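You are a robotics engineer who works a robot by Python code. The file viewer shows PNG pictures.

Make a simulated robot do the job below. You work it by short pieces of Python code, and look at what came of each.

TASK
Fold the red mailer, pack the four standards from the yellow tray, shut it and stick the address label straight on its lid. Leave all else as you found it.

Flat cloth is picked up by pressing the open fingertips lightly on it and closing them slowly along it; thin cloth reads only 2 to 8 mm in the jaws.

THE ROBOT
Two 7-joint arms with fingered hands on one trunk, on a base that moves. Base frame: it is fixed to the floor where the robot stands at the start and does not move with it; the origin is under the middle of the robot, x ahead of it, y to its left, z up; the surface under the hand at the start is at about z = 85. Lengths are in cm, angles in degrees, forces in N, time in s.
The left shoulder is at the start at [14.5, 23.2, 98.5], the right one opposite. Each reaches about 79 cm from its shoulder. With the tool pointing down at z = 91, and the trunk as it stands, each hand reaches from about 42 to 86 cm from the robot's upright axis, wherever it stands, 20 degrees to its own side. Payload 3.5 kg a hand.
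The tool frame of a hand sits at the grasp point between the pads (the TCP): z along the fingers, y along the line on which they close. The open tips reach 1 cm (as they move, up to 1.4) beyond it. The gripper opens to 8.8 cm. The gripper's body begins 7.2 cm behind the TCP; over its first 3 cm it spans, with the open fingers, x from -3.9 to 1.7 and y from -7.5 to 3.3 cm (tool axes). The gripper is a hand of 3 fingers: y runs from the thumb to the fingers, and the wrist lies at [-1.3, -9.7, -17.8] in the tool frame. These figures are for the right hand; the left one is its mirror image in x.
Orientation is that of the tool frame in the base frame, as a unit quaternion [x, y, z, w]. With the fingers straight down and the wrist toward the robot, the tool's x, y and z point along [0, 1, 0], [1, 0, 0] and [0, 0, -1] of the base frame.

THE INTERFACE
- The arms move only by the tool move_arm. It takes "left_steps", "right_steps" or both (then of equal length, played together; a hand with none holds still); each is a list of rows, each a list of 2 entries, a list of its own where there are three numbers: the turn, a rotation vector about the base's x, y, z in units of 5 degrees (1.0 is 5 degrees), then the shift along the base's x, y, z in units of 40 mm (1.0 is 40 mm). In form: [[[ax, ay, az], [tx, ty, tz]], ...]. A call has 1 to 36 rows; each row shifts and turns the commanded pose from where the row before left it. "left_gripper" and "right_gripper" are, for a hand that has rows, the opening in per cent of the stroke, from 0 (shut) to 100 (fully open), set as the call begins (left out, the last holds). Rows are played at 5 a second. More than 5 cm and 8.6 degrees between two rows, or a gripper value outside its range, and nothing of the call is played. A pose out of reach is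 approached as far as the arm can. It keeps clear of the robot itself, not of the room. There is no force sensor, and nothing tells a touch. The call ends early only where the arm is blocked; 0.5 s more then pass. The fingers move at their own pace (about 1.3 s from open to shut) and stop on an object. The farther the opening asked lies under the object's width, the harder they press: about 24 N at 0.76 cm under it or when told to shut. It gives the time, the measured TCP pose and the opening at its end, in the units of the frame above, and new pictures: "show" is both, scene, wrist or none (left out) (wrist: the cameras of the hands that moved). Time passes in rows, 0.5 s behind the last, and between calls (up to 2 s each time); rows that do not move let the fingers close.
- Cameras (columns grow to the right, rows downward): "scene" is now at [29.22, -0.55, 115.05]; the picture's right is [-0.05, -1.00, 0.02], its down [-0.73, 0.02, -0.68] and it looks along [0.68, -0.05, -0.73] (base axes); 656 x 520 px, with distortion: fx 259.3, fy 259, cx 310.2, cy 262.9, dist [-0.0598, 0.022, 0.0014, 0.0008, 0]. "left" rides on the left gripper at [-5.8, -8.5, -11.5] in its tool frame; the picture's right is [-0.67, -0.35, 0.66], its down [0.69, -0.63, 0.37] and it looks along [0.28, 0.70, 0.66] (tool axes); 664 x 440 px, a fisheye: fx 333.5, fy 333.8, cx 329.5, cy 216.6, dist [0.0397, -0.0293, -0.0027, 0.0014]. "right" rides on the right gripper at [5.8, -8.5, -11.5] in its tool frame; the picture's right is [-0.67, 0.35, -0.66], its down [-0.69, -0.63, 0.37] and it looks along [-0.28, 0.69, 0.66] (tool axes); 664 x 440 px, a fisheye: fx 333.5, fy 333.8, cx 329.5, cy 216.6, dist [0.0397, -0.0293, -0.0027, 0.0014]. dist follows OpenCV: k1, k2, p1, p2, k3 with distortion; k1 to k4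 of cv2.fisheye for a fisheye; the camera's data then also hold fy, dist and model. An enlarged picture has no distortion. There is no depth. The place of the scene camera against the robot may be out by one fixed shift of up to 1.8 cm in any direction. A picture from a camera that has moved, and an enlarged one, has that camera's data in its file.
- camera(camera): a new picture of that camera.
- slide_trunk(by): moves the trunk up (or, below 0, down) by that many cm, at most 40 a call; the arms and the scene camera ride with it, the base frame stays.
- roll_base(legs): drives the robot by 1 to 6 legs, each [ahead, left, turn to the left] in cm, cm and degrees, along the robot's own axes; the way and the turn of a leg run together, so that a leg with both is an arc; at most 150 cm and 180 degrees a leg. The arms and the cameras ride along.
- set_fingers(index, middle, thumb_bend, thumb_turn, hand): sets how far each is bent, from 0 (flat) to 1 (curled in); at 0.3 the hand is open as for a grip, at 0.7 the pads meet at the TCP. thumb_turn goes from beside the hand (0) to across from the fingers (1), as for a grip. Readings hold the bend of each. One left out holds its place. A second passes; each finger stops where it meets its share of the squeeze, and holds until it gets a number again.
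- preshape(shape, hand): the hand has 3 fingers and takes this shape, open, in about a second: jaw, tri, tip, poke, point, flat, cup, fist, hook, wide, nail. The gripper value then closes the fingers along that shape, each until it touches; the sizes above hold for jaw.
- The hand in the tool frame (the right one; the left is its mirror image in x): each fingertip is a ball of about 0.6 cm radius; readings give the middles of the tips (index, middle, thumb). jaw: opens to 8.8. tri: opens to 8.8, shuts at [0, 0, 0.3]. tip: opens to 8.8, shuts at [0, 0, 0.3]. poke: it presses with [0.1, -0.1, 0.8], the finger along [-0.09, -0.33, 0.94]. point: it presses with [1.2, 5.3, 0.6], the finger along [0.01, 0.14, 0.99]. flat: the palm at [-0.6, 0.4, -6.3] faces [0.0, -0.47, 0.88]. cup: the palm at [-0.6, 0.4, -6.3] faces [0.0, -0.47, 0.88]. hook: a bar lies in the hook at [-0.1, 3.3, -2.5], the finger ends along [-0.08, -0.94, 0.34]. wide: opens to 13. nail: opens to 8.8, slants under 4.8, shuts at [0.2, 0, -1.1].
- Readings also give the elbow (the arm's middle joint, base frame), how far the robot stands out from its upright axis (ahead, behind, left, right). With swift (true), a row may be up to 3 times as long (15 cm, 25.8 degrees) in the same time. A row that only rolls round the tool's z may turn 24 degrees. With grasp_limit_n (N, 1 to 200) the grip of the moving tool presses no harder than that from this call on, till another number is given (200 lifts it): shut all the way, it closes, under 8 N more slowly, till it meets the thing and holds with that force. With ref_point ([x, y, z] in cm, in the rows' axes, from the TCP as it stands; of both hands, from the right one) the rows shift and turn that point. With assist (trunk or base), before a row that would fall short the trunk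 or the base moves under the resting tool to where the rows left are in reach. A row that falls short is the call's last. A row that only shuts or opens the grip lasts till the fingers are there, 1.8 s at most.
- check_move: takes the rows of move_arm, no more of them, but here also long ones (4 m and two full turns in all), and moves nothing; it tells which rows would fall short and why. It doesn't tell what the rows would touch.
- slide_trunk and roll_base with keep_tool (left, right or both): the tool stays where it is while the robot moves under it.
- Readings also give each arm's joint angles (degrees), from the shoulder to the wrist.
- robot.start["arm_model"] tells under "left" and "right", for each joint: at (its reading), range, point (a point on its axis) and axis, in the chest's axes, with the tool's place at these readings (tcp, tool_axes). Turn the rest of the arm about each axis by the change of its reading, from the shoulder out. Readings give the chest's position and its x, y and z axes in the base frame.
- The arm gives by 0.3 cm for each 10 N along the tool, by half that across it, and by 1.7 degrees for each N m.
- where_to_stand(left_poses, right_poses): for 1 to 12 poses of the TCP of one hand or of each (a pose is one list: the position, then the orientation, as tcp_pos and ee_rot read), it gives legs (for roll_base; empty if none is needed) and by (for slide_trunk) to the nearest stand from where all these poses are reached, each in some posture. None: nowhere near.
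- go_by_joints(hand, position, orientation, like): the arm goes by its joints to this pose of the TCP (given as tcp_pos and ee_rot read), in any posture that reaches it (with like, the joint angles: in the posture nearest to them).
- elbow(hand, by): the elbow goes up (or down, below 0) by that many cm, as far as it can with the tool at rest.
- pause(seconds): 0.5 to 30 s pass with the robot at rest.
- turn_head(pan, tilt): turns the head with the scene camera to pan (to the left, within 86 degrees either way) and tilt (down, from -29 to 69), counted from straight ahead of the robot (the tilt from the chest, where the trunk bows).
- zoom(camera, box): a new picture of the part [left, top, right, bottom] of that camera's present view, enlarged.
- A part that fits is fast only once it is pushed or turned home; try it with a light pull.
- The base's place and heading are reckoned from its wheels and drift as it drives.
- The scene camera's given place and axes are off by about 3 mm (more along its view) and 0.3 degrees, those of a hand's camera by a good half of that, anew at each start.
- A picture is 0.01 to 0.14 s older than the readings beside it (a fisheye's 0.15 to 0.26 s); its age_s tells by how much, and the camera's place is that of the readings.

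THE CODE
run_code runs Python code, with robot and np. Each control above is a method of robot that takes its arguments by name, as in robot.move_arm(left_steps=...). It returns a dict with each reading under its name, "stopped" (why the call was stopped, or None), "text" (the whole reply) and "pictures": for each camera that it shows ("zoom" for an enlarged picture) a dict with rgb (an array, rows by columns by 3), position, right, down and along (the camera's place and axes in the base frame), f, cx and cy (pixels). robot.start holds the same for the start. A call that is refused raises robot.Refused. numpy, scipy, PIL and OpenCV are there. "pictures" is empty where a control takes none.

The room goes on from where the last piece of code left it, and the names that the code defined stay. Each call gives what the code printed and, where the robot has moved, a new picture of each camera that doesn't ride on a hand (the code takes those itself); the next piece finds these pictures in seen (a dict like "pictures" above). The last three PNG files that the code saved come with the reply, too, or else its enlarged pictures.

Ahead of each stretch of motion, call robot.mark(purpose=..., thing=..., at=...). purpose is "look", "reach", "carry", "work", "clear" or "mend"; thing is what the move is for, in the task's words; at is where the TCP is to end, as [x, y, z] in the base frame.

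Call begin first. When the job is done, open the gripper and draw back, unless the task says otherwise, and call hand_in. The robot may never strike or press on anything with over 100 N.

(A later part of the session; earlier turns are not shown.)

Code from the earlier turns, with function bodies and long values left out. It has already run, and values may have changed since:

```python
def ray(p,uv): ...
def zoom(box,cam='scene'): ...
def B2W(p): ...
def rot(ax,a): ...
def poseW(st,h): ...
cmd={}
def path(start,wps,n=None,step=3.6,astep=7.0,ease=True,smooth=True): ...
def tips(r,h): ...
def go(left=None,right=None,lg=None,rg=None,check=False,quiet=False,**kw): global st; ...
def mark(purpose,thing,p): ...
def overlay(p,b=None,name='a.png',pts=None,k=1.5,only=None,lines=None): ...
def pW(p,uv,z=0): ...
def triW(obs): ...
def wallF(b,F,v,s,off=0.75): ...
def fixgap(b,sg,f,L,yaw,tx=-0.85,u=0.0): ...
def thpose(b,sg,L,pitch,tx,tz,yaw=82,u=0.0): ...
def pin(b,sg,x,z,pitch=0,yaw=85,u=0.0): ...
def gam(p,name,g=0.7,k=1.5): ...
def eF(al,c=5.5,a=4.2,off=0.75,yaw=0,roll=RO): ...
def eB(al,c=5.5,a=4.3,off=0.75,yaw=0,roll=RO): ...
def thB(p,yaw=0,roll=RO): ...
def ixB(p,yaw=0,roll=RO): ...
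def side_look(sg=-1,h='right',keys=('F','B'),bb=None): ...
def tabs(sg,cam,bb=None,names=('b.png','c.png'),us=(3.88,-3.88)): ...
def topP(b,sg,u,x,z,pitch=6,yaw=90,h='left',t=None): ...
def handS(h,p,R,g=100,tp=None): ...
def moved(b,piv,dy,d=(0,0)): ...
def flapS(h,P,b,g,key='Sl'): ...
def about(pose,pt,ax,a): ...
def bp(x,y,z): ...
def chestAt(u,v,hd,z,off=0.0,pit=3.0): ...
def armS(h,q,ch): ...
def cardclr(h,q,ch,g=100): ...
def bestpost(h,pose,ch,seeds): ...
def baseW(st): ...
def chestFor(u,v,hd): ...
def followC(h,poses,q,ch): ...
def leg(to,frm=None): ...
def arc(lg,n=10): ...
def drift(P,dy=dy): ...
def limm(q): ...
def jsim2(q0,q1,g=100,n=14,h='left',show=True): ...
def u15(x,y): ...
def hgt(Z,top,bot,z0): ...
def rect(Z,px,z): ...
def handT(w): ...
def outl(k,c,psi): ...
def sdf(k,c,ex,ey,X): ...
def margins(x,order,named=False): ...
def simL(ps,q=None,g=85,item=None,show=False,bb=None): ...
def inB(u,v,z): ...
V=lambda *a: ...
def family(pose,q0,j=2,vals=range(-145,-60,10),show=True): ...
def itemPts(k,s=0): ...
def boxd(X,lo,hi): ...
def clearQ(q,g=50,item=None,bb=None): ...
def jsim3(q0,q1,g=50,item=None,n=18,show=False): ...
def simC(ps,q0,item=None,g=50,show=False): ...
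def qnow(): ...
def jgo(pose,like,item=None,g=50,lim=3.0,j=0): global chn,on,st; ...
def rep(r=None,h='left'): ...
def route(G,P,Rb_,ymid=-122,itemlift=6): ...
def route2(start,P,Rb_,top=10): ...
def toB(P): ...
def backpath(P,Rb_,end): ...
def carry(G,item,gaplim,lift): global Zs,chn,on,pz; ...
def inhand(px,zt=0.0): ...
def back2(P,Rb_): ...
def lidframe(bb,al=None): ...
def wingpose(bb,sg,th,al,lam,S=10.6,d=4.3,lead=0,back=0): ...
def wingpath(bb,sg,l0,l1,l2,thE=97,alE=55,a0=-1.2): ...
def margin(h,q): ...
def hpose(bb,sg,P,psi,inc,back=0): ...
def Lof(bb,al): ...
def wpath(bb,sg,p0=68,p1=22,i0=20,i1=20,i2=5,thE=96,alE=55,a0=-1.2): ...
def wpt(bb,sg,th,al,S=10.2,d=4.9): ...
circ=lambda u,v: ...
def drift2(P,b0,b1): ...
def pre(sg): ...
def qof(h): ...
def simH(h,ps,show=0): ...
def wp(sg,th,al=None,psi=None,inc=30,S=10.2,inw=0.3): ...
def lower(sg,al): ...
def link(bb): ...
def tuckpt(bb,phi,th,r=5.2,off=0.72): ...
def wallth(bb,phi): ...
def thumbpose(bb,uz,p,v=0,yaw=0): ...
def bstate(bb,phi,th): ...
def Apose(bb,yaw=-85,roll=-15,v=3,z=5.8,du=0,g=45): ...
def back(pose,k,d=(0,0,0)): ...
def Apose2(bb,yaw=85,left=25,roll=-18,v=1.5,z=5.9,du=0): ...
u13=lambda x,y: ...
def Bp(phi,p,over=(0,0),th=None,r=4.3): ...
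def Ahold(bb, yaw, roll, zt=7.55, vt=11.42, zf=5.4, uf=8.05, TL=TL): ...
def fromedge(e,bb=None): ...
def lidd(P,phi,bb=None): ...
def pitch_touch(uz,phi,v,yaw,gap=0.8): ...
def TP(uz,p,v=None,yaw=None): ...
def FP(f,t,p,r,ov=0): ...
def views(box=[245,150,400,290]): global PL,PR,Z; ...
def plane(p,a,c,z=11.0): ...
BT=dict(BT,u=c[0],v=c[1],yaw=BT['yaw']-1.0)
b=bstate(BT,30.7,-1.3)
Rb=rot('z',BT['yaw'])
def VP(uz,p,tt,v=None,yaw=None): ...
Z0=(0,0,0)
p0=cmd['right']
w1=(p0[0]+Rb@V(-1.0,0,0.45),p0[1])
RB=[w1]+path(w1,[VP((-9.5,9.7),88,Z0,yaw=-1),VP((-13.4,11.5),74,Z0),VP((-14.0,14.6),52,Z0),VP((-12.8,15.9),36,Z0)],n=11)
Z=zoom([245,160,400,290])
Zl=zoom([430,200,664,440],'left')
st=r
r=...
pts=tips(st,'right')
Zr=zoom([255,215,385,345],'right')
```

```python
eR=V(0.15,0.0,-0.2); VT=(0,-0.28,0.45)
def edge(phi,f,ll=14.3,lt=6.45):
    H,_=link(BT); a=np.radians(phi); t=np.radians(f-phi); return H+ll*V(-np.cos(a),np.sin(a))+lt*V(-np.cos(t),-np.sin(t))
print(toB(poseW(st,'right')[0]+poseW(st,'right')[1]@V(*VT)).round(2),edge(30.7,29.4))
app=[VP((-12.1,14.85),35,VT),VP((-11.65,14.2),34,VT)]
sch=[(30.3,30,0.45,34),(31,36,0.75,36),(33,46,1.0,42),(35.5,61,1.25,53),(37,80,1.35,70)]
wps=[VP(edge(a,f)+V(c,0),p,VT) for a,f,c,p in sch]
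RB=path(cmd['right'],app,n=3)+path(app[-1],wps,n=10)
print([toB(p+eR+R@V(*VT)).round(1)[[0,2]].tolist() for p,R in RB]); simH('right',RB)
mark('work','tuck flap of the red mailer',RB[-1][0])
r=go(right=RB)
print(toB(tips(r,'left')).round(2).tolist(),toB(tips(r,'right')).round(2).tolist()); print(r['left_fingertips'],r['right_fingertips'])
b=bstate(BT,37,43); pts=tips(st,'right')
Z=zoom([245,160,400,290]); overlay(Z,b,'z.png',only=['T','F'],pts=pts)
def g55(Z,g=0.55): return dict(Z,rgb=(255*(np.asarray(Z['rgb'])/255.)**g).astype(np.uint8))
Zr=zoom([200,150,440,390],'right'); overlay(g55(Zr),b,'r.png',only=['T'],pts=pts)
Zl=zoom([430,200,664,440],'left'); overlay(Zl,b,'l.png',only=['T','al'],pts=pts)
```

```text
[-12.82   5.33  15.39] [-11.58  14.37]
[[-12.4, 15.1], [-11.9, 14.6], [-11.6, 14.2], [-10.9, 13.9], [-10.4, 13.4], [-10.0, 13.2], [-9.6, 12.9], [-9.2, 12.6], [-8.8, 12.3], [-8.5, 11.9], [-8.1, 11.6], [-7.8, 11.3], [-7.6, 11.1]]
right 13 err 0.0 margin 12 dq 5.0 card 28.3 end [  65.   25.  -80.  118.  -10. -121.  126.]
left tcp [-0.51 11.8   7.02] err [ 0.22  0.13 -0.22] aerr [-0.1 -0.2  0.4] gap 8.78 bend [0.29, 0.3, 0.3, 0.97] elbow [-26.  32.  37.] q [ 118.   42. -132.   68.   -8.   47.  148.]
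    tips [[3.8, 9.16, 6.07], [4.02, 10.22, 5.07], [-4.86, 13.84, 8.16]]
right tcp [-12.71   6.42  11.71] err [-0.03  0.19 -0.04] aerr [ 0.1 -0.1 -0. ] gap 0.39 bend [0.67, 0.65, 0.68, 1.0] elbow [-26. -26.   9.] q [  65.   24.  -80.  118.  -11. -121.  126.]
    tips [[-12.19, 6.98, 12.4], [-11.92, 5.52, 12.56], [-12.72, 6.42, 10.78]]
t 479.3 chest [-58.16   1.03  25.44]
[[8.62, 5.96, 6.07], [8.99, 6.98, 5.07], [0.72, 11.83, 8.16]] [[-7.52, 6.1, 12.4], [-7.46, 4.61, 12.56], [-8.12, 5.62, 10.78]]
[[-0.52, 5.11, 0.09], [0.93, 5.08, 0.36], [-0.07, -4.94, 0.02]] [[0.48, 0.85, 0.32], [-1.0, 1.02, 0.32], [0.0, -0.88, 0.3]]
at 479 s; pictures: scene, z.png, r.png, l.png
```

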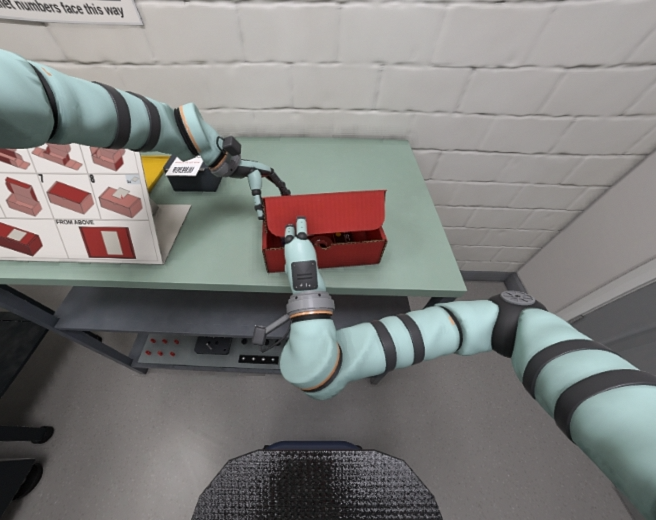

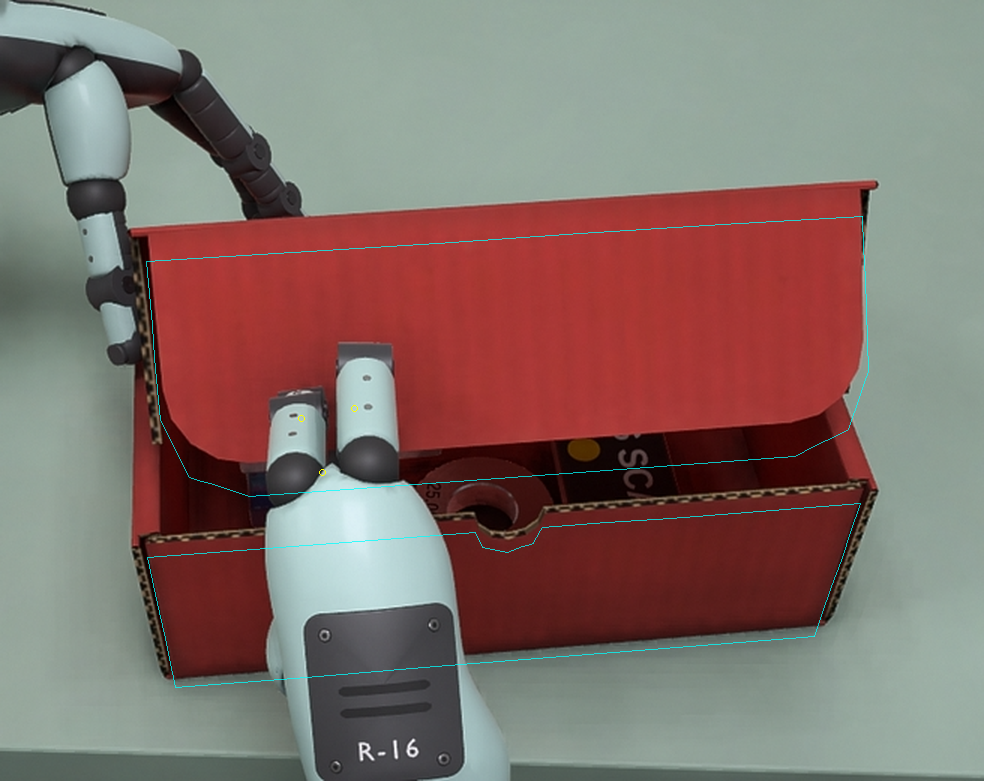

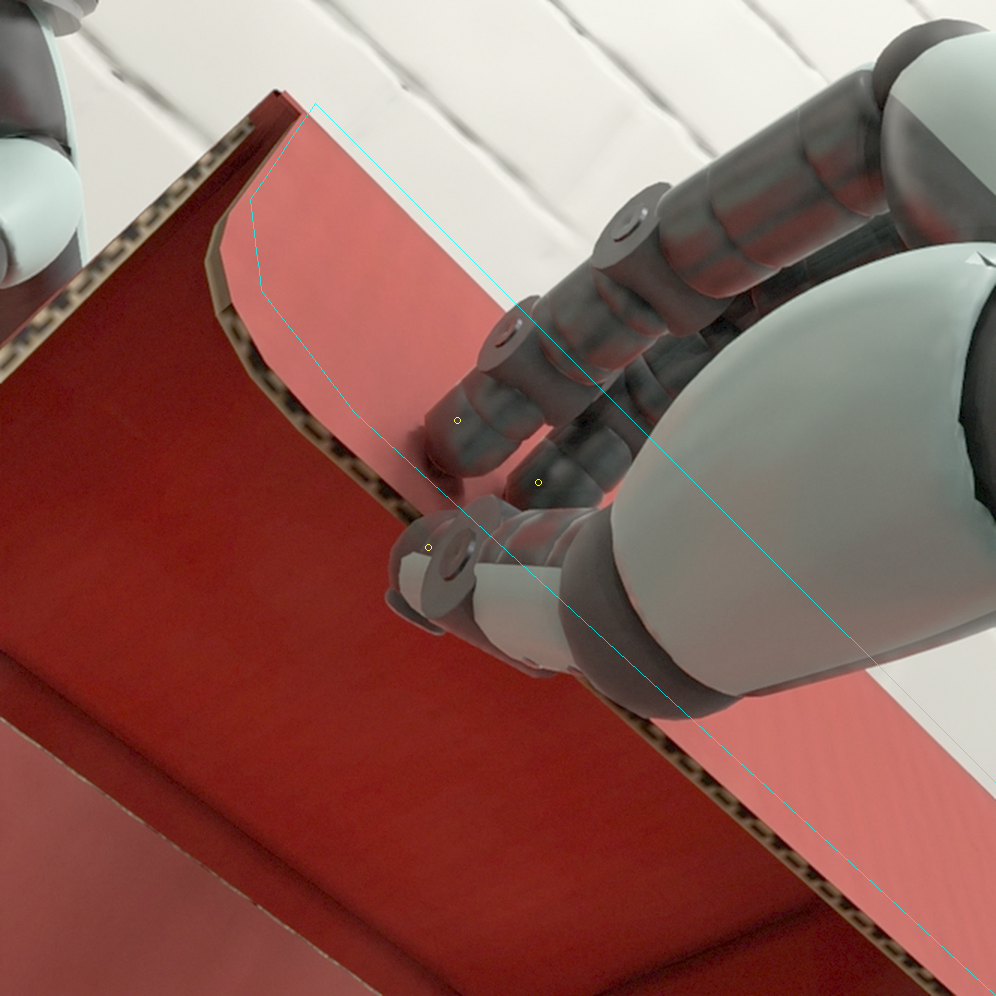

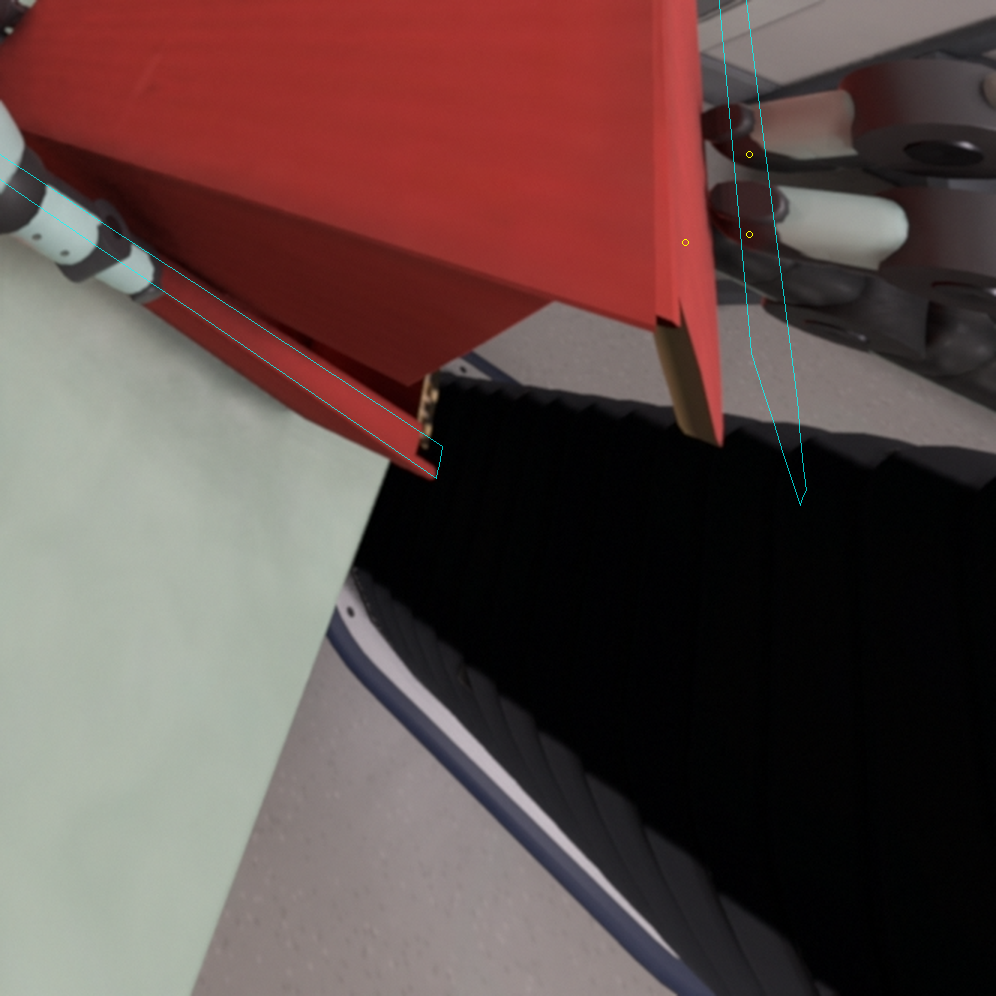

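```python
for nm,obs in [('FLtop',[(Z,(133,546)),(Zl,(436,477))]),('lidFL',[(Z,(131,232)),(Zr,(279,91)),(Zl,(665,322))])]:
    X,e=triW([(p,u15(*a)) for p,a in obs]); print(nm,toB(X).round(2),np.round(e,2))
for nm,px,z in [('FLtop',(133,546),6.85),('FRtop',(878,490),6.85),('FLbot',(167,678),-0.4),('FRbot',(826,624),-0.4),('wallL',(200,536),6.8),('wallR',(800,488),6.8)]:
    print(nm,toB(pW(Z,u15(*px),z)).round(2))
n1,d1=plane(Z,(430,449),(780,423)); n2,d2=plane(Zr,(330,445),(800,850),12.5)
for v in (3,5.5): print(v,np.linalg.solve(np.array([n1[[0,2]],n2[[0,2]]]),[d1-n1[1]*v,d2-n2[1]*v]).round(2))
```

```text
FLtop [-7.06 11.52  6.98] [0.03 0.03]
lidFL [-3.37 10.35 15.85] [0.   0.13 0.13]
FLtop [-6.96 11.57  6.85]
FRtop [ -6.94 -11.8    6.85]
FLbot [-6.83 11.47 -0.4 ]
FRbot [ -6.77 -11.74  -0.4 ]
wallL [-6.71  9.53  6.8 ]
wallR [-6.57 -9.39  6.8 ]
3 [-7.76 11.06]
5.5 [-7.74 11.03]
at 479 s; pictures: none, as the robot has not moved
```

```python
c=V(BT['u'],BT['v'],0)+rot('z',BT['yaw'])@V(0.58,-0.12,0)
BT=dict(BT,u=c[0],v=c[1]); Rb=rot('z',BT['yaw'])
eR=poseW(st,'right')[0]-cmd['right'][0]; TR=np.array(st['right_fingertips']); FT=(TR[0]+TR[1])/2; FT[0]=0
vB=toB(poseW(st,'right')[0])[1]
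def face(phi,th,r,off=0.77,ll=14.3):
    H,_=link(BT); f,t=np.radians(phi),np.radians(th); C=H+ll*V(-np.cos(f),np.sin(f)); return C+r*V(-np.cos(t),-np.sin(t))+off*V(-np.sin(t),np.cos(t))
print(toB(tips(st,'right')).round(2).tolist(),face(38.5,47.6,5.2))
sch=[(37.6,58,77,5.15),(36.6,68,77,5.08),(35.6,73.5,62,4.88),(34.5,76.5,45,4.68)]
wps=[VP(face(a,t,rr),p,FT) for a,t,p,rr in sch]
RB=path(cmd['right'],wps[:2],n=5,ease=False)+path(wps[1],wps[2:],n=6,ease=False)
print([toB(p+eR+R@FT).round(1)[[0,2]].tolist() for p,R in RB]); print([toB(p+eR+R@TR[2]).round(1)[[0,2]].tolist() for p,R in RB]); simH('right',RB)
mark('work','tuck flap of the red mailer',RB[-1][0])
r=go(right=RB)
print(toB(tips(r,'left')).round(2).tolist(),toB(tips(r,'right')).round(2).tolist()); print(r['left_fingertips'],r['right_fingertips'])
b=bstate(BT,34.5,76.5); pts=tips(st,'right')
Z=zoom([245,160,400,290]); overlay(Z,b,'z.png',only=['T','F'],pts=pts)
Zr=zoom([160,130,440,410],'right'); overlay(g55(Zr),b,'r.png',only=['T','F'],pts=pts)
Zl=zoom([430,200,664,440],'left'); overlay(Zl,b,'l.png',only=['T','al'],pts=pts)
```

```text
[[-7.52, 6.1, 12.4], [-7.46, 4.61, 12.56], [-8.12, 5.62, 10.78]] [-8.1  12.51]
[[-7.5, 12.4], [-7.5, 12.3], [-7.5, 12.0], [-7.6, 11.7], [-6.9, 11.0], [-6.8, 10.9], [-6.7, 10.9], [-6.6, 10.8], [-6.5, 10.7], [-6.5, 10.7], [-6.5, 10.7]]
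[[-8.1, 10.7], [-8.1, 10.5], [-8.0, 10.3], [-8.0, 9.9], [-7.4, 9.3], [-7.4, 9.2], [-7.4, 9.2], [-7.5, 9.2], [-7.6, 9.2], [-7.7, 9.3], [-7.8, 9.4]]
right 11 err 0.0 margin 21 dq 7.0 card 27.3 end [  63.   22.  -64.  123.   18. -122.  114.]
left tcp [-0.7  11.69  7.03] err [ 0.03  0.03 -0.21] aerr [-0.2 -0.1  0.1] gap 8.64 bend [0.31, 0.3, 0.3, 0.97] elbow [-26.  32.  37.] q [ 118.   42. -132.   68.   -8.   47.  148.]
    tips [[3.32, 9.12, 6.04], [3.81, 10.09, 5.07], [-5.04, 13.76, 8.18]]
right tcp [-11.81   6.51  10.07] err [ 0.11  0.18 -0.19] aerr [0.1 0.3 0.2] gap 0.47 bend [0.68, 0.67, 0.68, 1.0] elbow [-27. -25.   8.] q [  62.   22.  -64.  122.   17. -121.  113.]
    tips [[-11.1, 7.2, 10.42], [-10.89, 5.72, 10.42], [-12.22, 6.46, 9.24]]
t 482.1 chest [-58.18   1.02  25.44]
[[8.14, 5.99, 6.04], [8.77, 6.88, 5.07], [0.53, 11.78, 8.18]] [[-6.41, 6.16, 10.42], [-6.41, 4.66, 10.42], [-7.62, 5.59, 9.24]]
[[-0.5, 4.84, 0.2], [0.93, 5.08, 0.36], [-0.07, -4.94, 0.02]] [[0.57, 0.82, 0.32], [-0.92, 0.82, 0.31], [0.0, -0.88, 0.3]]
at 482 s; pictures: scene, z.png, r.png, l.png
```

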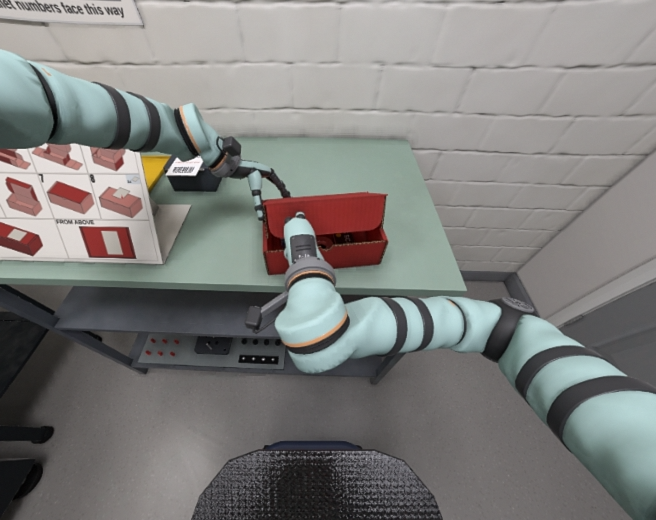

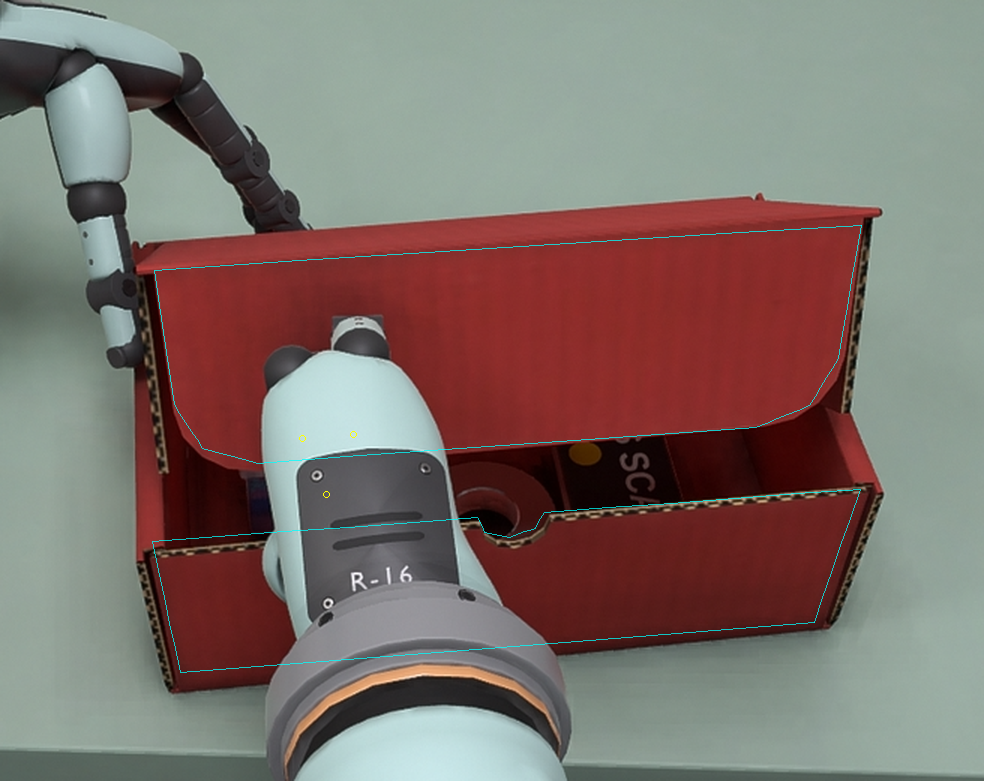

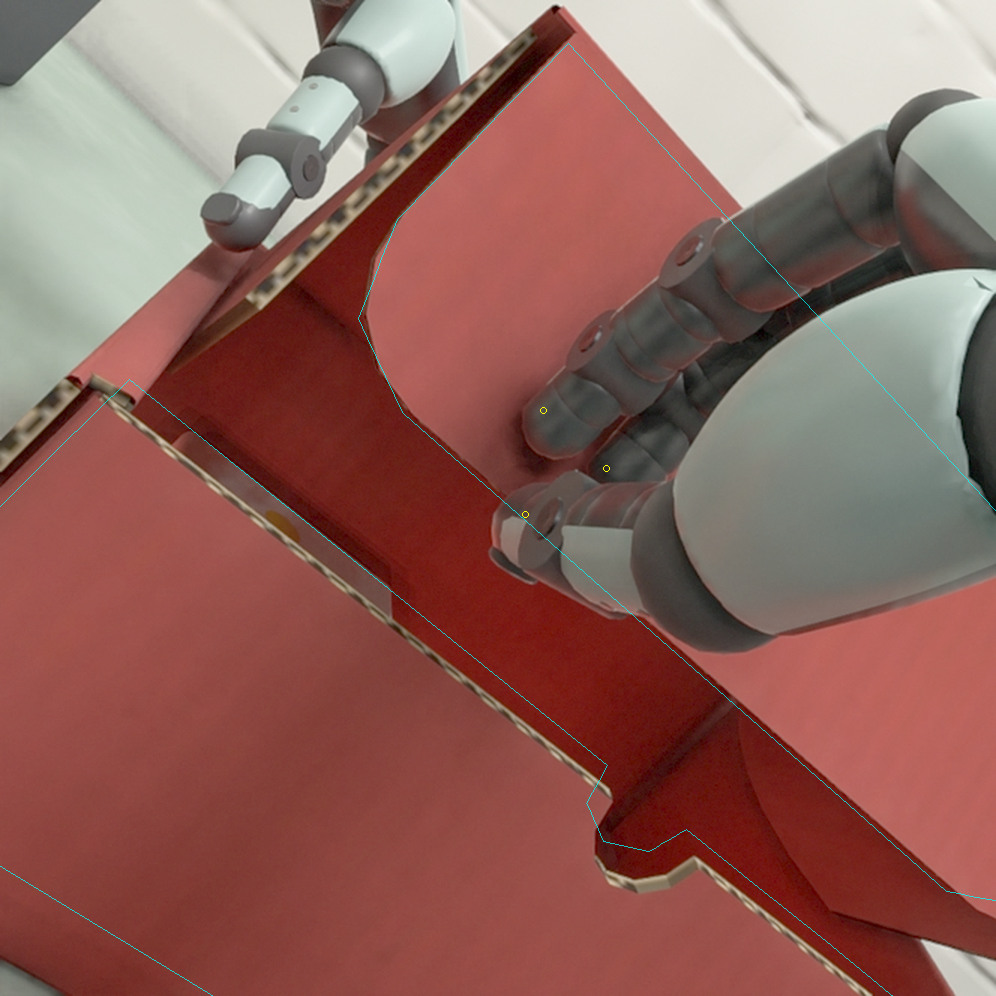

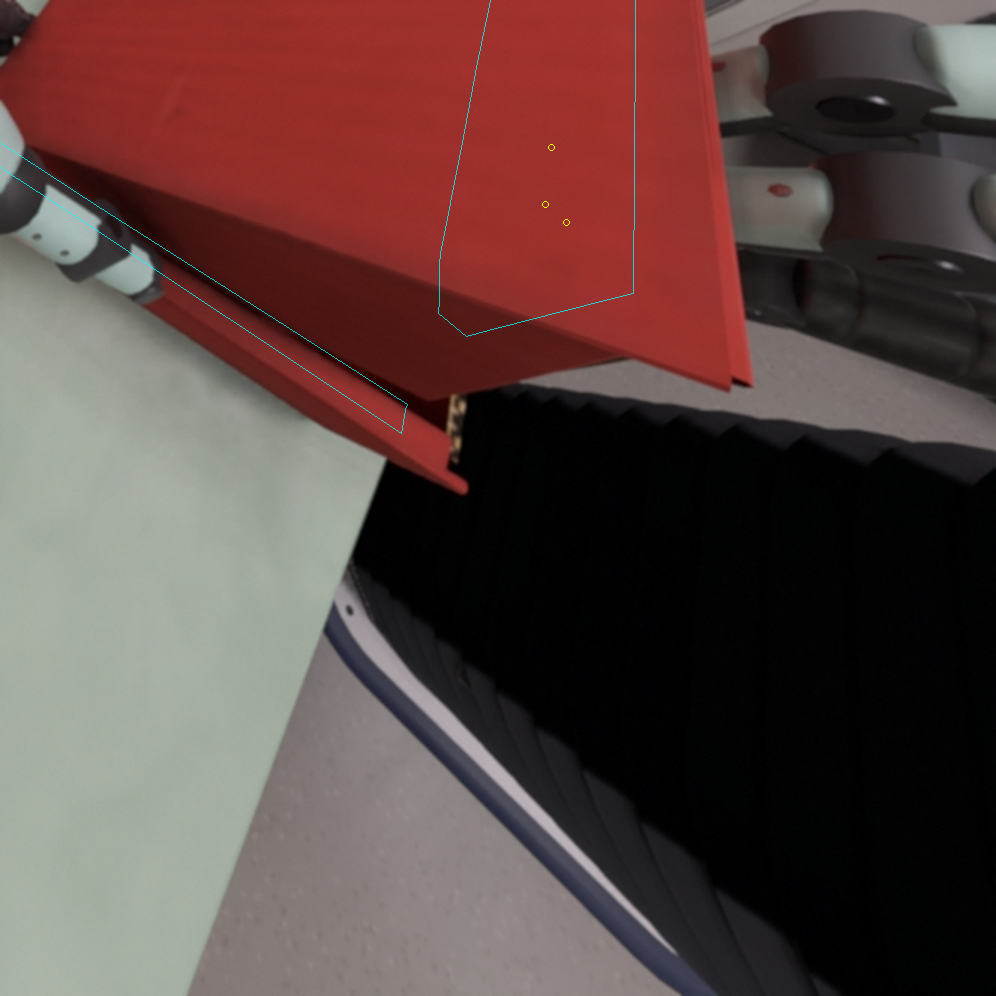

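```python
for nm,obs in [('FLtop',[(Z,(137,561)),(Zr,(72,377)),(Zl,(466,491))]),('lidFL',[(Z,(135,271)),(Zr,(557,8)),(Zl,(740,384))]),('notchR',[(Z,(548,516)),(Zr,(697,862))]),('notchL',[(Z,(476,523)),(Zr,(610,795))])]:
    X,e=triW([(p,u15(*a)) for p,a in obs]); print(nm,toB(X).round(2),np.round(e,2))
for nm,px,z in [('FLtop',(137,561),6.85),('FRtop',(883,493),6.85),('FLbot',(172,692),-0.4),('FRbot',(829,628),-0.4),('wallL',(200,549),6.8),('wallR',(800,493),6.8),('BR',(761,195),6.85)]:
    print(nm,toB(pW(Z,u15(*px),z)).round(2))
n1,d1=plane(Z,(460,450),(750,428)); n2,d2=plane(Zr,(440,446),(900,843),9)
for v in (0,5.5): print(v,np.linalg.solve(np.array([n1[[0,2]],n2[[0,2]]]),[d1-n1[1]*v,d2-n2[1]*v]).round(2))
print(toB(tips(st,'left')).round(2).tolist(),toB(tips(st,'right')).round(2).tolist())
```

```text
FLtop [-8.4  11.68  6.86] [0.19 0.14 0.12]
lidFL [-5.17 10.51 15.38] [0.1  0.11 0.1 ]
notchR [-7.65 -1.24  6.67] [0.18 0.18]
notchL [-7.69  1.02  6.65] [0.18 0.18]
FLtop [-8.18 11.6   6.85]
FRtop [ -7.68 -11.78   6.85]
FLbot [-8.05 11.45 -0.4 ]
FRbot [ -7.56 -11.66  -0.4 ]
wallL [-7.85  9.69  6.8 ]
wallR [-7.39 -9.19  6.8 ]
BR [  7.35 -11.42   6.85]
0 [-6.37  8.81]
5.5 [-6.35  8.75]
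[[7.56, 6.11, 6.04], [8.19, 7.0, 5.07], [-0.05, 11.9, 8.18]] [[-6.99, 6.28, 10.42], [-6.99, 4.78, 10.42], [-8.2, 5.71, 9.24]]
at 482 s; pictures: none, as the robot has not moved
```

```python
c=V(BT['u'],BT['v'],0)+rot('z',BT['yaw'])@V(-0.45,-0.08,0)
BT=dict(BT,u=c[0],v=c[1],yaw=BT['yaw']+1.2); Rb=rot('z',BT['yaw']); b=bstate(BT,35.5,78.8)
eR=poseW(st,'right')[0]-cmd['right'][0]; TR=np.array(st['right_fingertips']); FT=(TR[0]+TR[1])/2; FT[0]=0
vB=toB(poseW(st,'right')[0]+poseW(st,'right')[1]@FT)[1]; yB=-1.2
print(toB(tips(st,'right')).round(2).tolist(),vB)
RB=path(cmd['right'],[VP((-6.9,9.3),43,FT),VP((-7.2,8.3),41,FT),VP((-7.3,7.6),40,FT)],n=7)
print([toB(p+eR+R@FT).round(2)[[0,2]].tolist() for p,R in RB]); print([toB(p+eR+R@TR[2]).round(2)[[0,2]].tolist() for p,R in RB])
mark('work','tuck flap of the red mailer',RB[-1][0])
r=go(right=RB)
print(toB(tips(r,'left')).round(2).tolist(),toB(tips(r,'right')).round(2).tolist()); print(r['left_fingertips'],r['right_fingertips'])
b=bstate(BT,23.5,87); pts=tips(st,'right')
Z=zoom([245,160,400,290]); overlay(Z,b,'z.png',only=['T','F'],pts=pts)
Zr=zoom([160,130,440,410],'right'); overlay(g55(Zr),None,'r.png',pts=pts)
```

```text
[[-6.4, 6.49, 10.42], [-6.44, 5.0, 10.42], [-7.63, 5.95, 9.24]] 5.918336959876801
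[[-6.52, 10.2], [-6.73, 9.75], [-6.9, 9.29], [-7.07, 8.82], [-7.19, 8.34], [-7.27, 7.85], [-7.3, 7.6]]
[[-7.74, 9.02], [-7.96, 8.58], [-8.16, 8.14], [-8.34, 7.69], [-8.48, 7.23], [-8.58, 6.76], [-8.61, 6.52]]
left tcp [-0.73 11.68  7.03] err [ 0.    0.01 -0.21] aerr [-0.   0.   0.1] gap 8.63 bend [0.3, 0.3, 0.3, 0.97] elbow [-26.  32.  36.] q [ 118.   42. -132.   68.   -8.   47.  148.]
    tips [[3.39, 9.08, 6.05], [3.78, 10.08, 5.05], [-5.06, 13.75, 8.2]]
right tcp [-12.74   6.38   7.49] err [ 0.08  0.19 -0.02] aerr [ 0.   0.1 -0.1] gap 0.35 bend [0.66, 0.69, 0.68, 1.0] elbow [-28. -25.   7.] q [  60.   21.  -64.  122.   20. -122.  114.]
    tips [[-11.86, 7.0, 7.71], [-11.91, 5.6, 7.71], [-13.22, 6.31, 6.7]]
t 484.1 chest [-58.2    1.03  25.41]
[[8.2, 5.97, 6.05], [8.75, 6.89, 5.05], [0.63, 11.96, 8.2]] [[-7.18, 6.42, 7.71], [-7.46, 5.05, 7.71], [-8.64, 5.96, 6.7]]
[[-0.51, 4.94, 0.15], [0.93, 5.08, 0.36], [-0.07, -4.94, 0.02]] [[0.49, 0.88, 0.45], [-0.89, 0.69, 0.29], [0.0, -0.88, 0.3]]
at 484 s; pictures: scene, z.png, r.png
```

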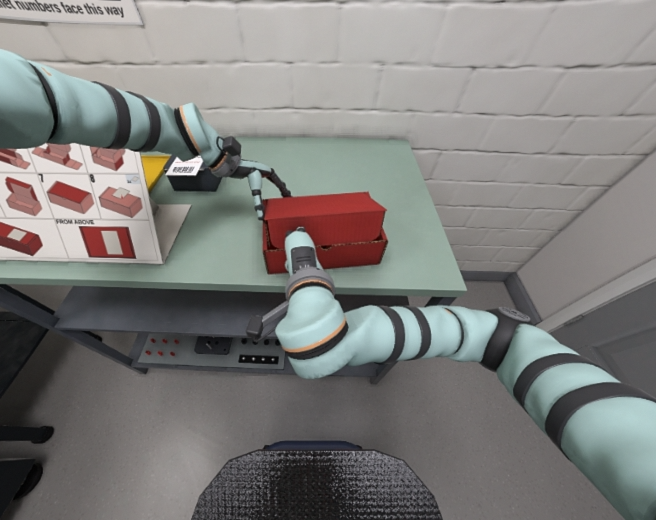

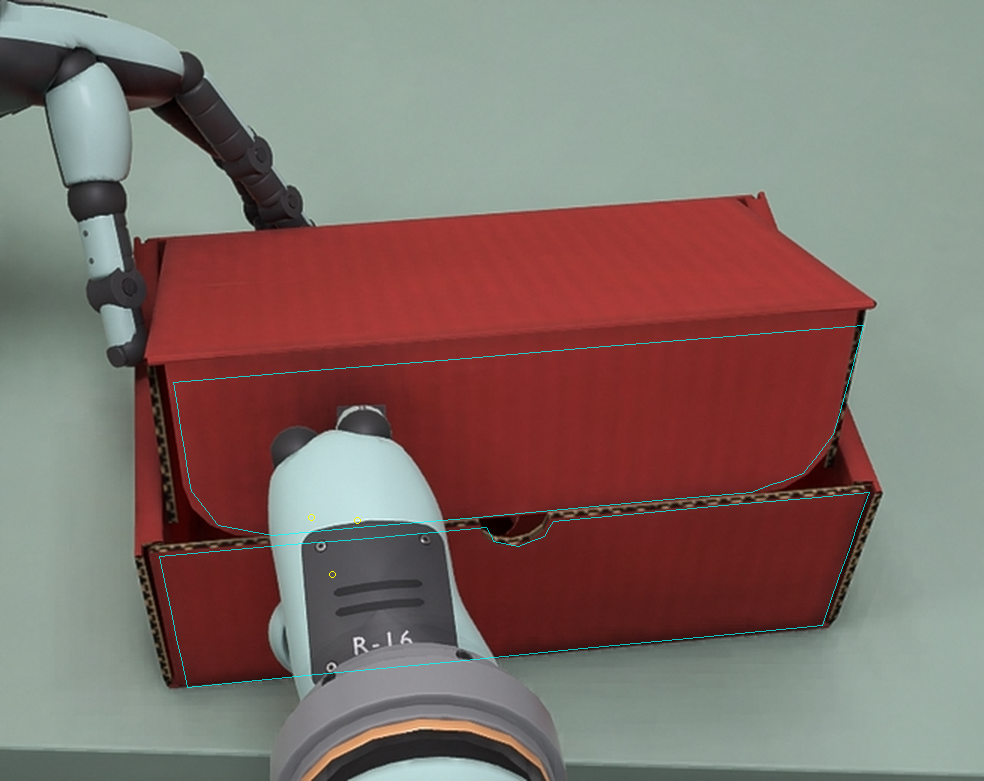

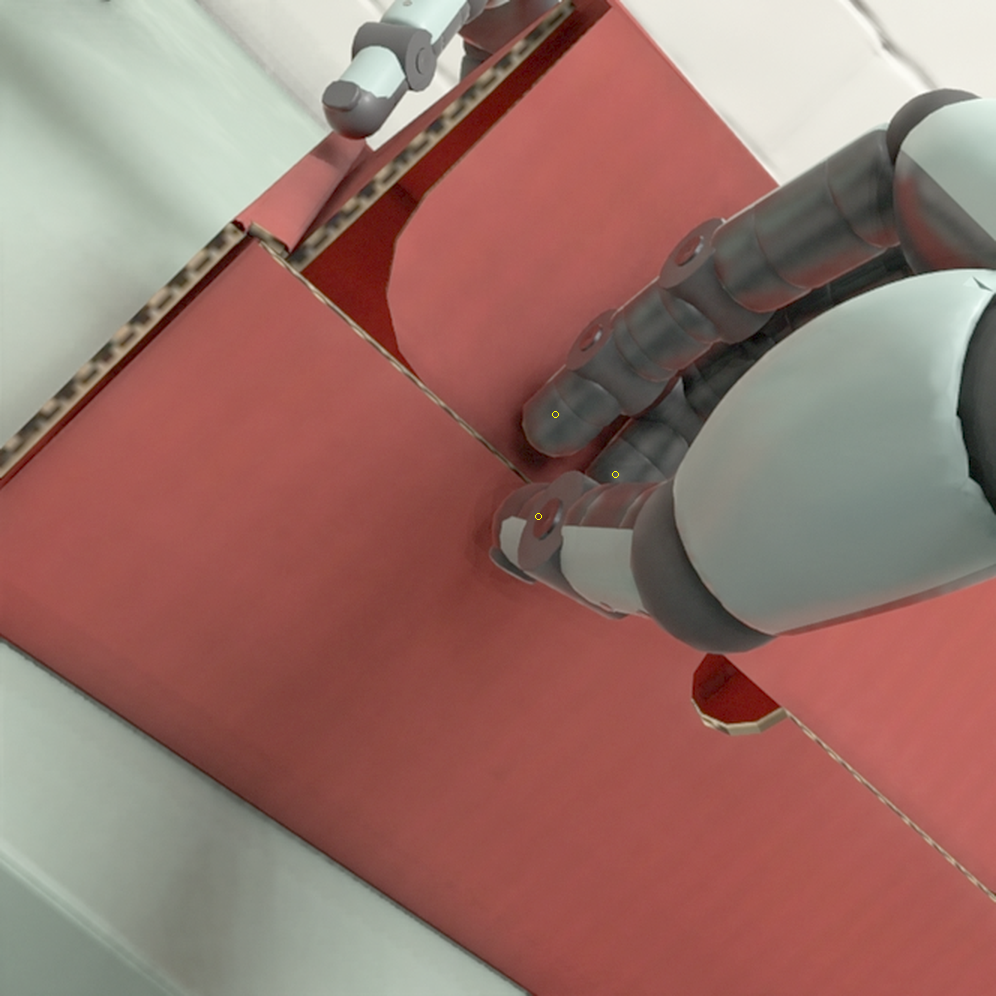

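```python
Z2=zoom([305,232,345,262]); gam(Z2,'z.png',0.55,1.5)
Zr2=zoom([335,290,405,360],'right'); gam(Zr2,'r.png',0.5,1.5)
for nm,obs in [('FLtop',[(Z,(136,556)),(Zr,(236,222))]),('root',[(Z,(167,366)),(Zr,(607,6))])]:
    X,e=triW([(p,u15(*a)) for p,a in obs]); print(nm,toB(X).round(2),np.round(e,2))
```

```text
FLtop [-7.05 11.94  6.53] [0.04 0.04]
root [-5.5  10.22 12.83] [0.11 0.11]
at 484 s; pictures: z.png, r.png
```

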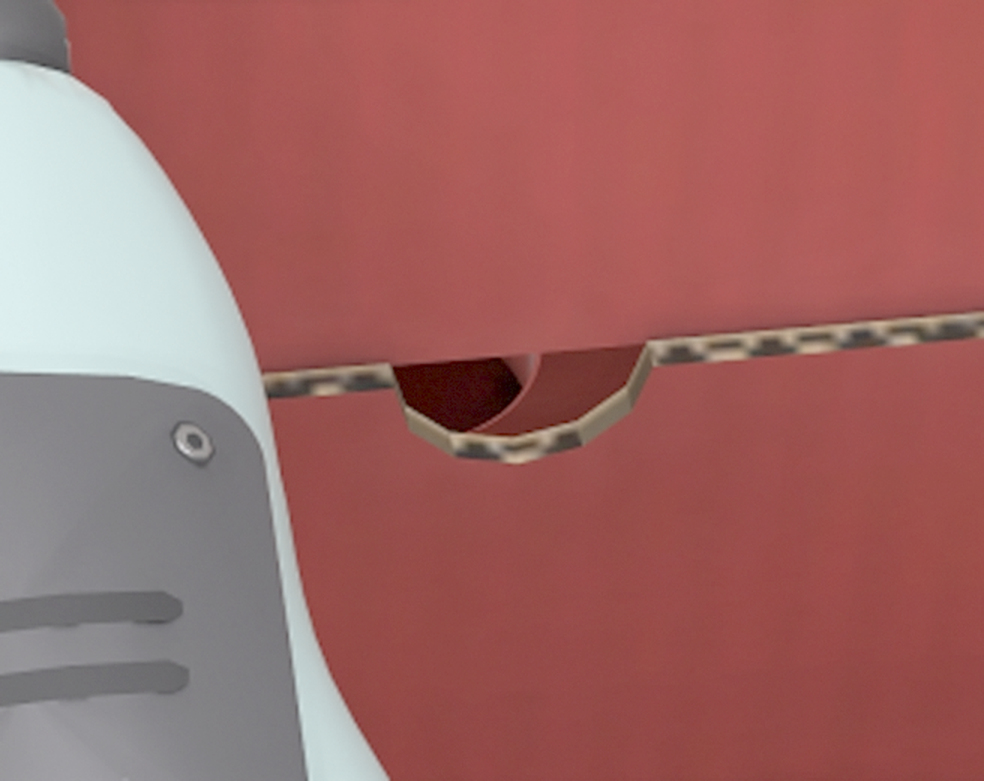

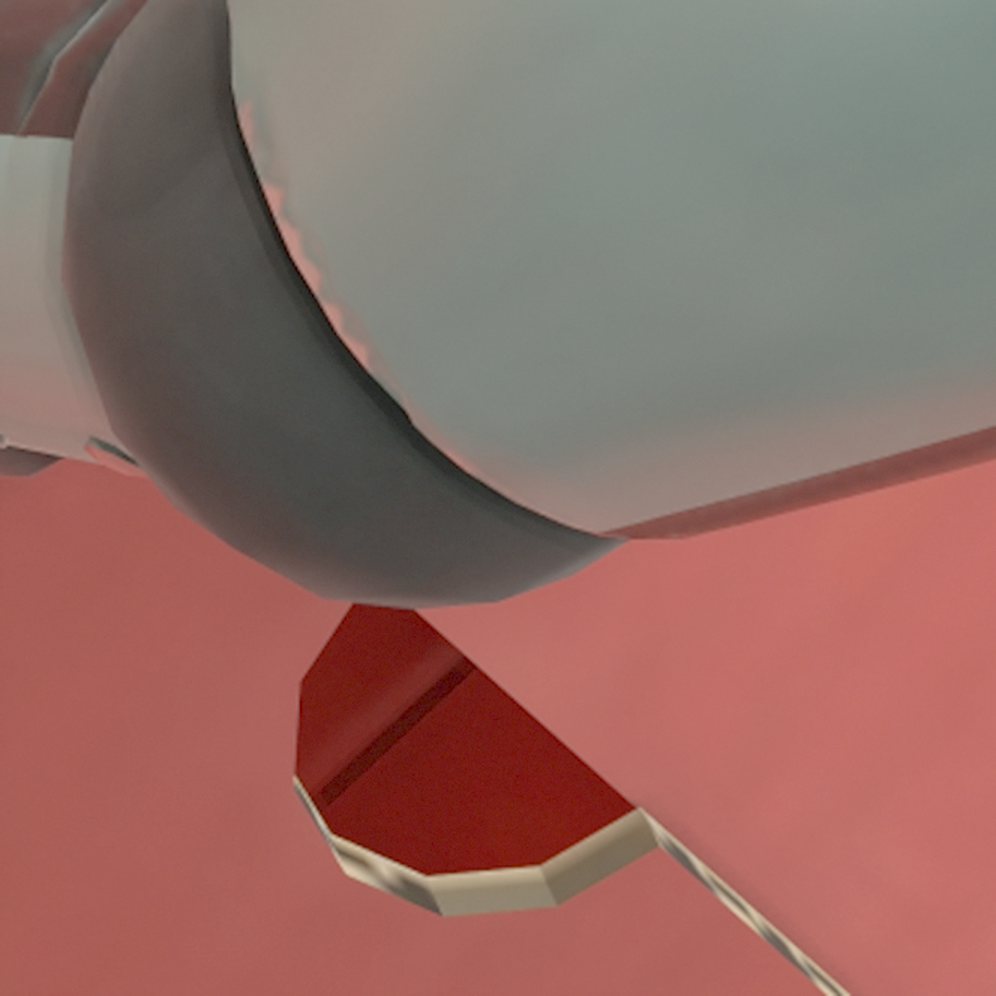

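```python
pR,RR=poseW(st,'right')
def rayB(p,px):
    o=toB(B2W(p['position'])); q=toB(B2W(np.array(p['position'])+ray(p,u15(*px))[0]*10)); return o,(q-o)/10
for px in [(0,640),(530,993)]: print('wall foot',toB(pW(Zr,u15(*px),-0.42)).round(2))
for px in [(400,368),(520,470),(900,812)]:
    o,d=rayB(Zr,px); print('top edge',[(o+(u-o[0])/d[0]*d).round(2).tolist() for u in (-7.3,-6.9)])
for nm,px,z in [('FLtop',(136,556),6.85),('FRtop',(882,492),6.85),('FLbot',(171,687),-0.4),('FRbot',(829,626),-0.4)]:
    print(nm,toB(pW(Z,u15(*px),z)).round(2))
Zr3=zoom([285,195,415,325],'right'); overlay(g55(Zr3,0.5),None,'r.png',pts=tips(st,'right'))
Z3=zoom([280,215,325,255]); overlay(g55(Z3,0.6),None,'z.png',pts=tips(st,'right'))
```

```text
wall foot [-7.74 10.09 -0.42]
wall foot [-7.77 -1.31 -0.42]
top edge [[-7.3, 8.77, 6.61], [-6.9, 8.68, 6.49]]
top edge [[-7.3, 6.18, 6.67], [-6.9, 6.03, 6.55]]
top edge [[-7.3, -4.46, 6.61], [-6.9, -4.91, 6.5]]
FLtop [-7.33 11.85  6.85]
FRtop [ -7.48 -11.52   6.85]
FLbot [-7.18 11.71 -0.4 ]
FRbot [ -7.31 -11.44  -0.4 ]
at 484 s; pictures: r.png, z.png
```

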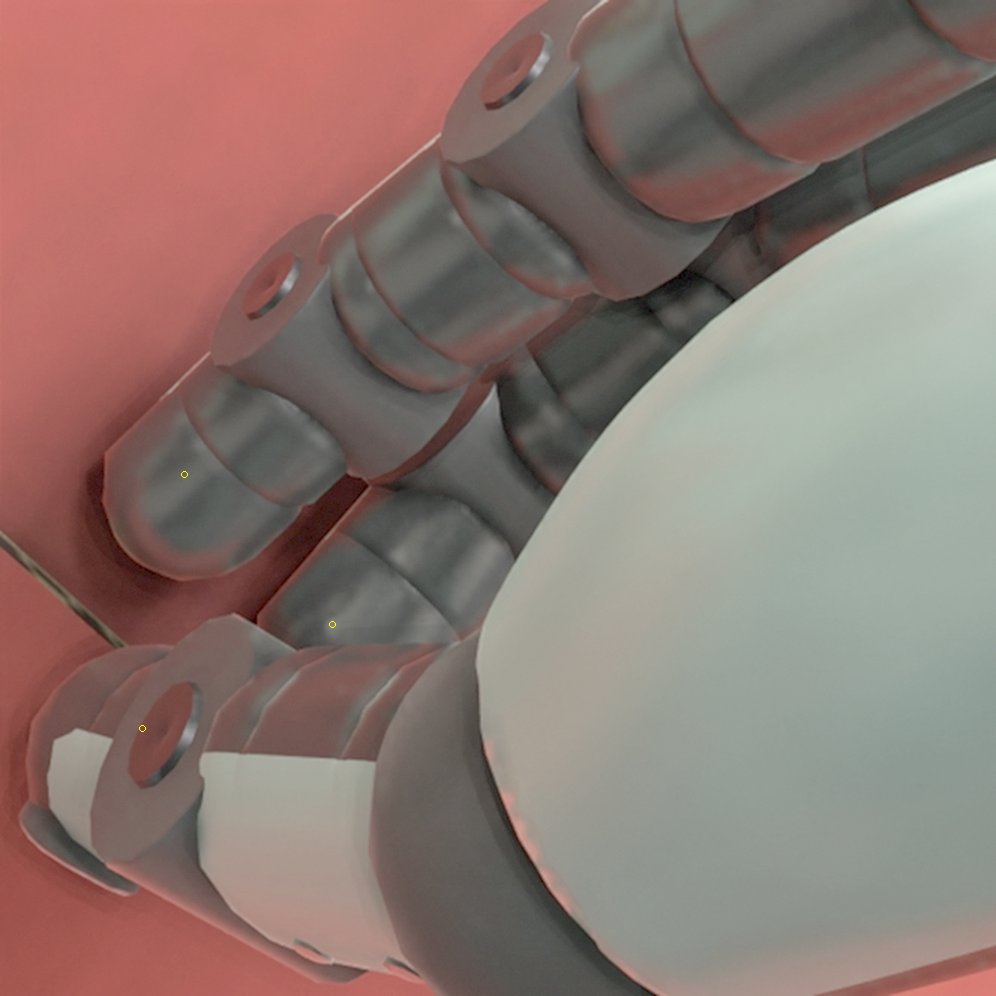

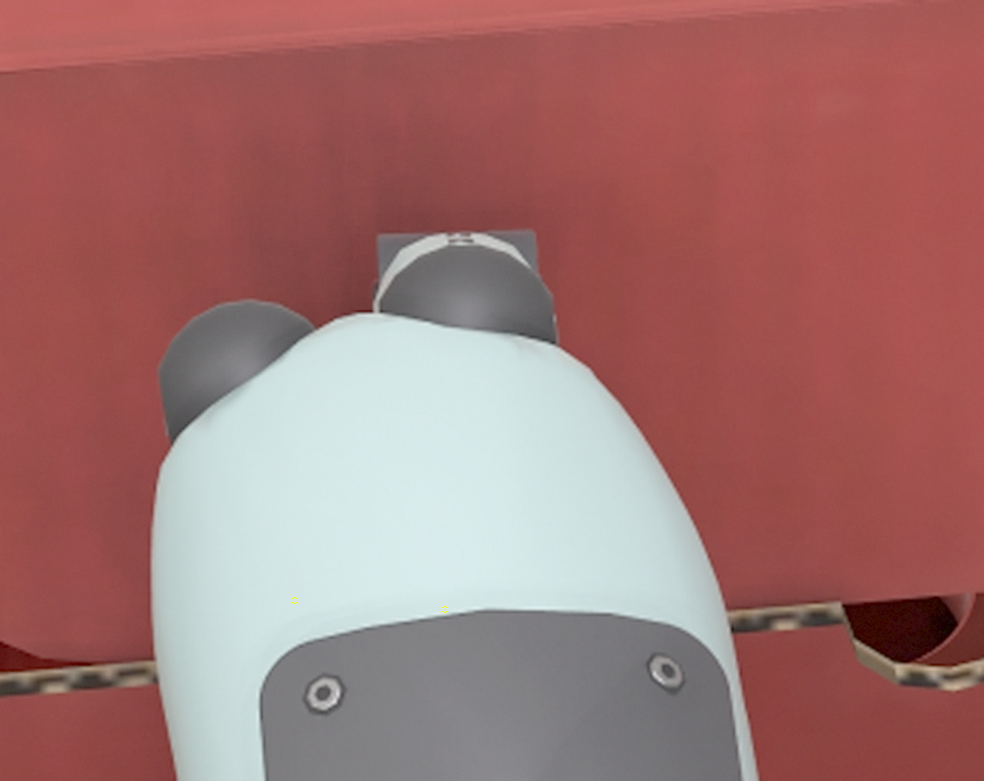

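```python
def toolpt(p,px,x):
    o=(B2W(p['position'])-pR)@RR; q=(B2W(np.array(p['position'])+ray(p,u15(*px))[0]*10)-pR)@RR; d=q-o; return (o+(x-o[0])/d[0]*d).round(2)
for x in (1.1,1.3,1.5): print(x,'DIP',toolpt(Zr3,(268,287),x),'PIP',toolpt(Zr3,(513,70),x+0.15))
print('ball',toolpt(Zr3,(185,488),0.5),st['right_fingertips'])
# middle PIP silhouette in the scene view
o,d=rayB(Z3,(457,232)); print([(o+(u-o[0])/d[0]*d).round(2).tolist() for u in (-8,-7.5,-7,-6.5)])
for x in (-0.9,): print('mid axis',toolpt(Zr3,(345,630),x),toolpt(Zr3,(440,555),x),toolpt(Zr3,(640,400),x))
```

```text
1.1 DIP [ 1.1   1.53 -0.69] PIP [ 1.25  2.32 -2.7 ]
1.3 DIP [ 1.3   1.09 -1.15] PIP [ 1.45  1.83 -3.09]
1.5 DIP [ 1.5   0.65 -1.62] PIP [ 1.65  1.35 -3.48]
ball [0.5  0.69 0.31] [[0.49, 0.88, 0.45], [-0.89, 0.69, 0.29], [0.0, -0.88, 0.3]]
[[-8.0, 4.83, 13.09], [-7.5, 4.8, 12.59], [-7.0, 4.76, 12.09], [-6.5, 4.73, 11.6]]
mid axis [-0.9   0.59  0.12] [-0.9  1.  -0.6] [-0.9   1.79 -2.06]
at 484 s; pictures: none, as the robot has not moved
```

```python
eR=poseW(st,'right')[0]-cmd['right'][0]; TR=np.array(st['right_fingertips']); FT=(TR[0]+TR[1])/2; FT[0]=0
print(toB(pR+RR@FT).round(2))
w1=VP((-6.82,7.72),42,FT); w2=VP((-6.75,7.1),42,FT)
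RB=path(cmd['right'],[w1],n=2)+path(w1,[w2],n=3)
mark('work','tuck flap of the red mailer',RB[-1][0])
r=go(right=RB)
print(toB(tips(r,'left')).round(2).tolist(),toB(tips(r,'right')).round(2).tolist()); print(r['left_fingertips'],r['right_fingertips'])
Z2=zoom([305,232,345,262]); gam(Z2,'z.png',0.55,1.5)
Zr2=zoom([335,290,405,360],'right'); gam(Zr2,'r2.png',0.5,1.5)
Zr=zoom([160,130,440,410],'right'); overlay(g55(Zr),None,'r.png',pts=tips(st,'right'))
```

```text
[-7.32  5.94  7.71]
left tcp [-0.46 11.73  7.14] err [ 0.27  0.06 -0.1 ] aerr [ 0.  -0.3  0.4] gap 8.5 bend [0.35, 0.3, 0.3, 0.97] elbow [-26.  32.  36.] q [ 118.   42. -132.   68.   -8.   47.  148.]
    tips [[3.26, 9.38, 6.14], [4.07, 10.15, 5.18], [-4.81, 13.77, 8.29]]
right tcp [-12.06   6.44   6.72] err [ 0.19  0.18 -0.15] aerr [ 0.4 -0.1 -0.1] gap 0.41 bend [0.68, 0.68, 0.68, 1.0] elbow [-28. -26.   7.] q [  60.   22.  -67.  120.   16. -120.  116.]
    tips [[-11.37, 7.05, 7.03], [-11.06, 5.61, 7.07], [-12.51, 6.38, 5.91]]
t 485.6 chest [-58.13   1.03  25.42]
[[8.12, 6.29, 6.14], [9.05, 6.91, 5.18], [0.88, 11.94, 8.29]] [[-6.69, 6.39, 7.03], [-6.62, 4.92, 7.07], [-7.93, 5.92, 5.91]]
[[-0.41, 4.48, 0.25], [0.93, 5.08, 0.36], [-0.07, -4.94, 0.02]] [[0.51, 0.78, 0.29], [-0.96, 0.89, 0.33], [0.0, -0.88, 0.3]]
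at 486 s; pictures: scene, z.png, r2.png, r.png
```

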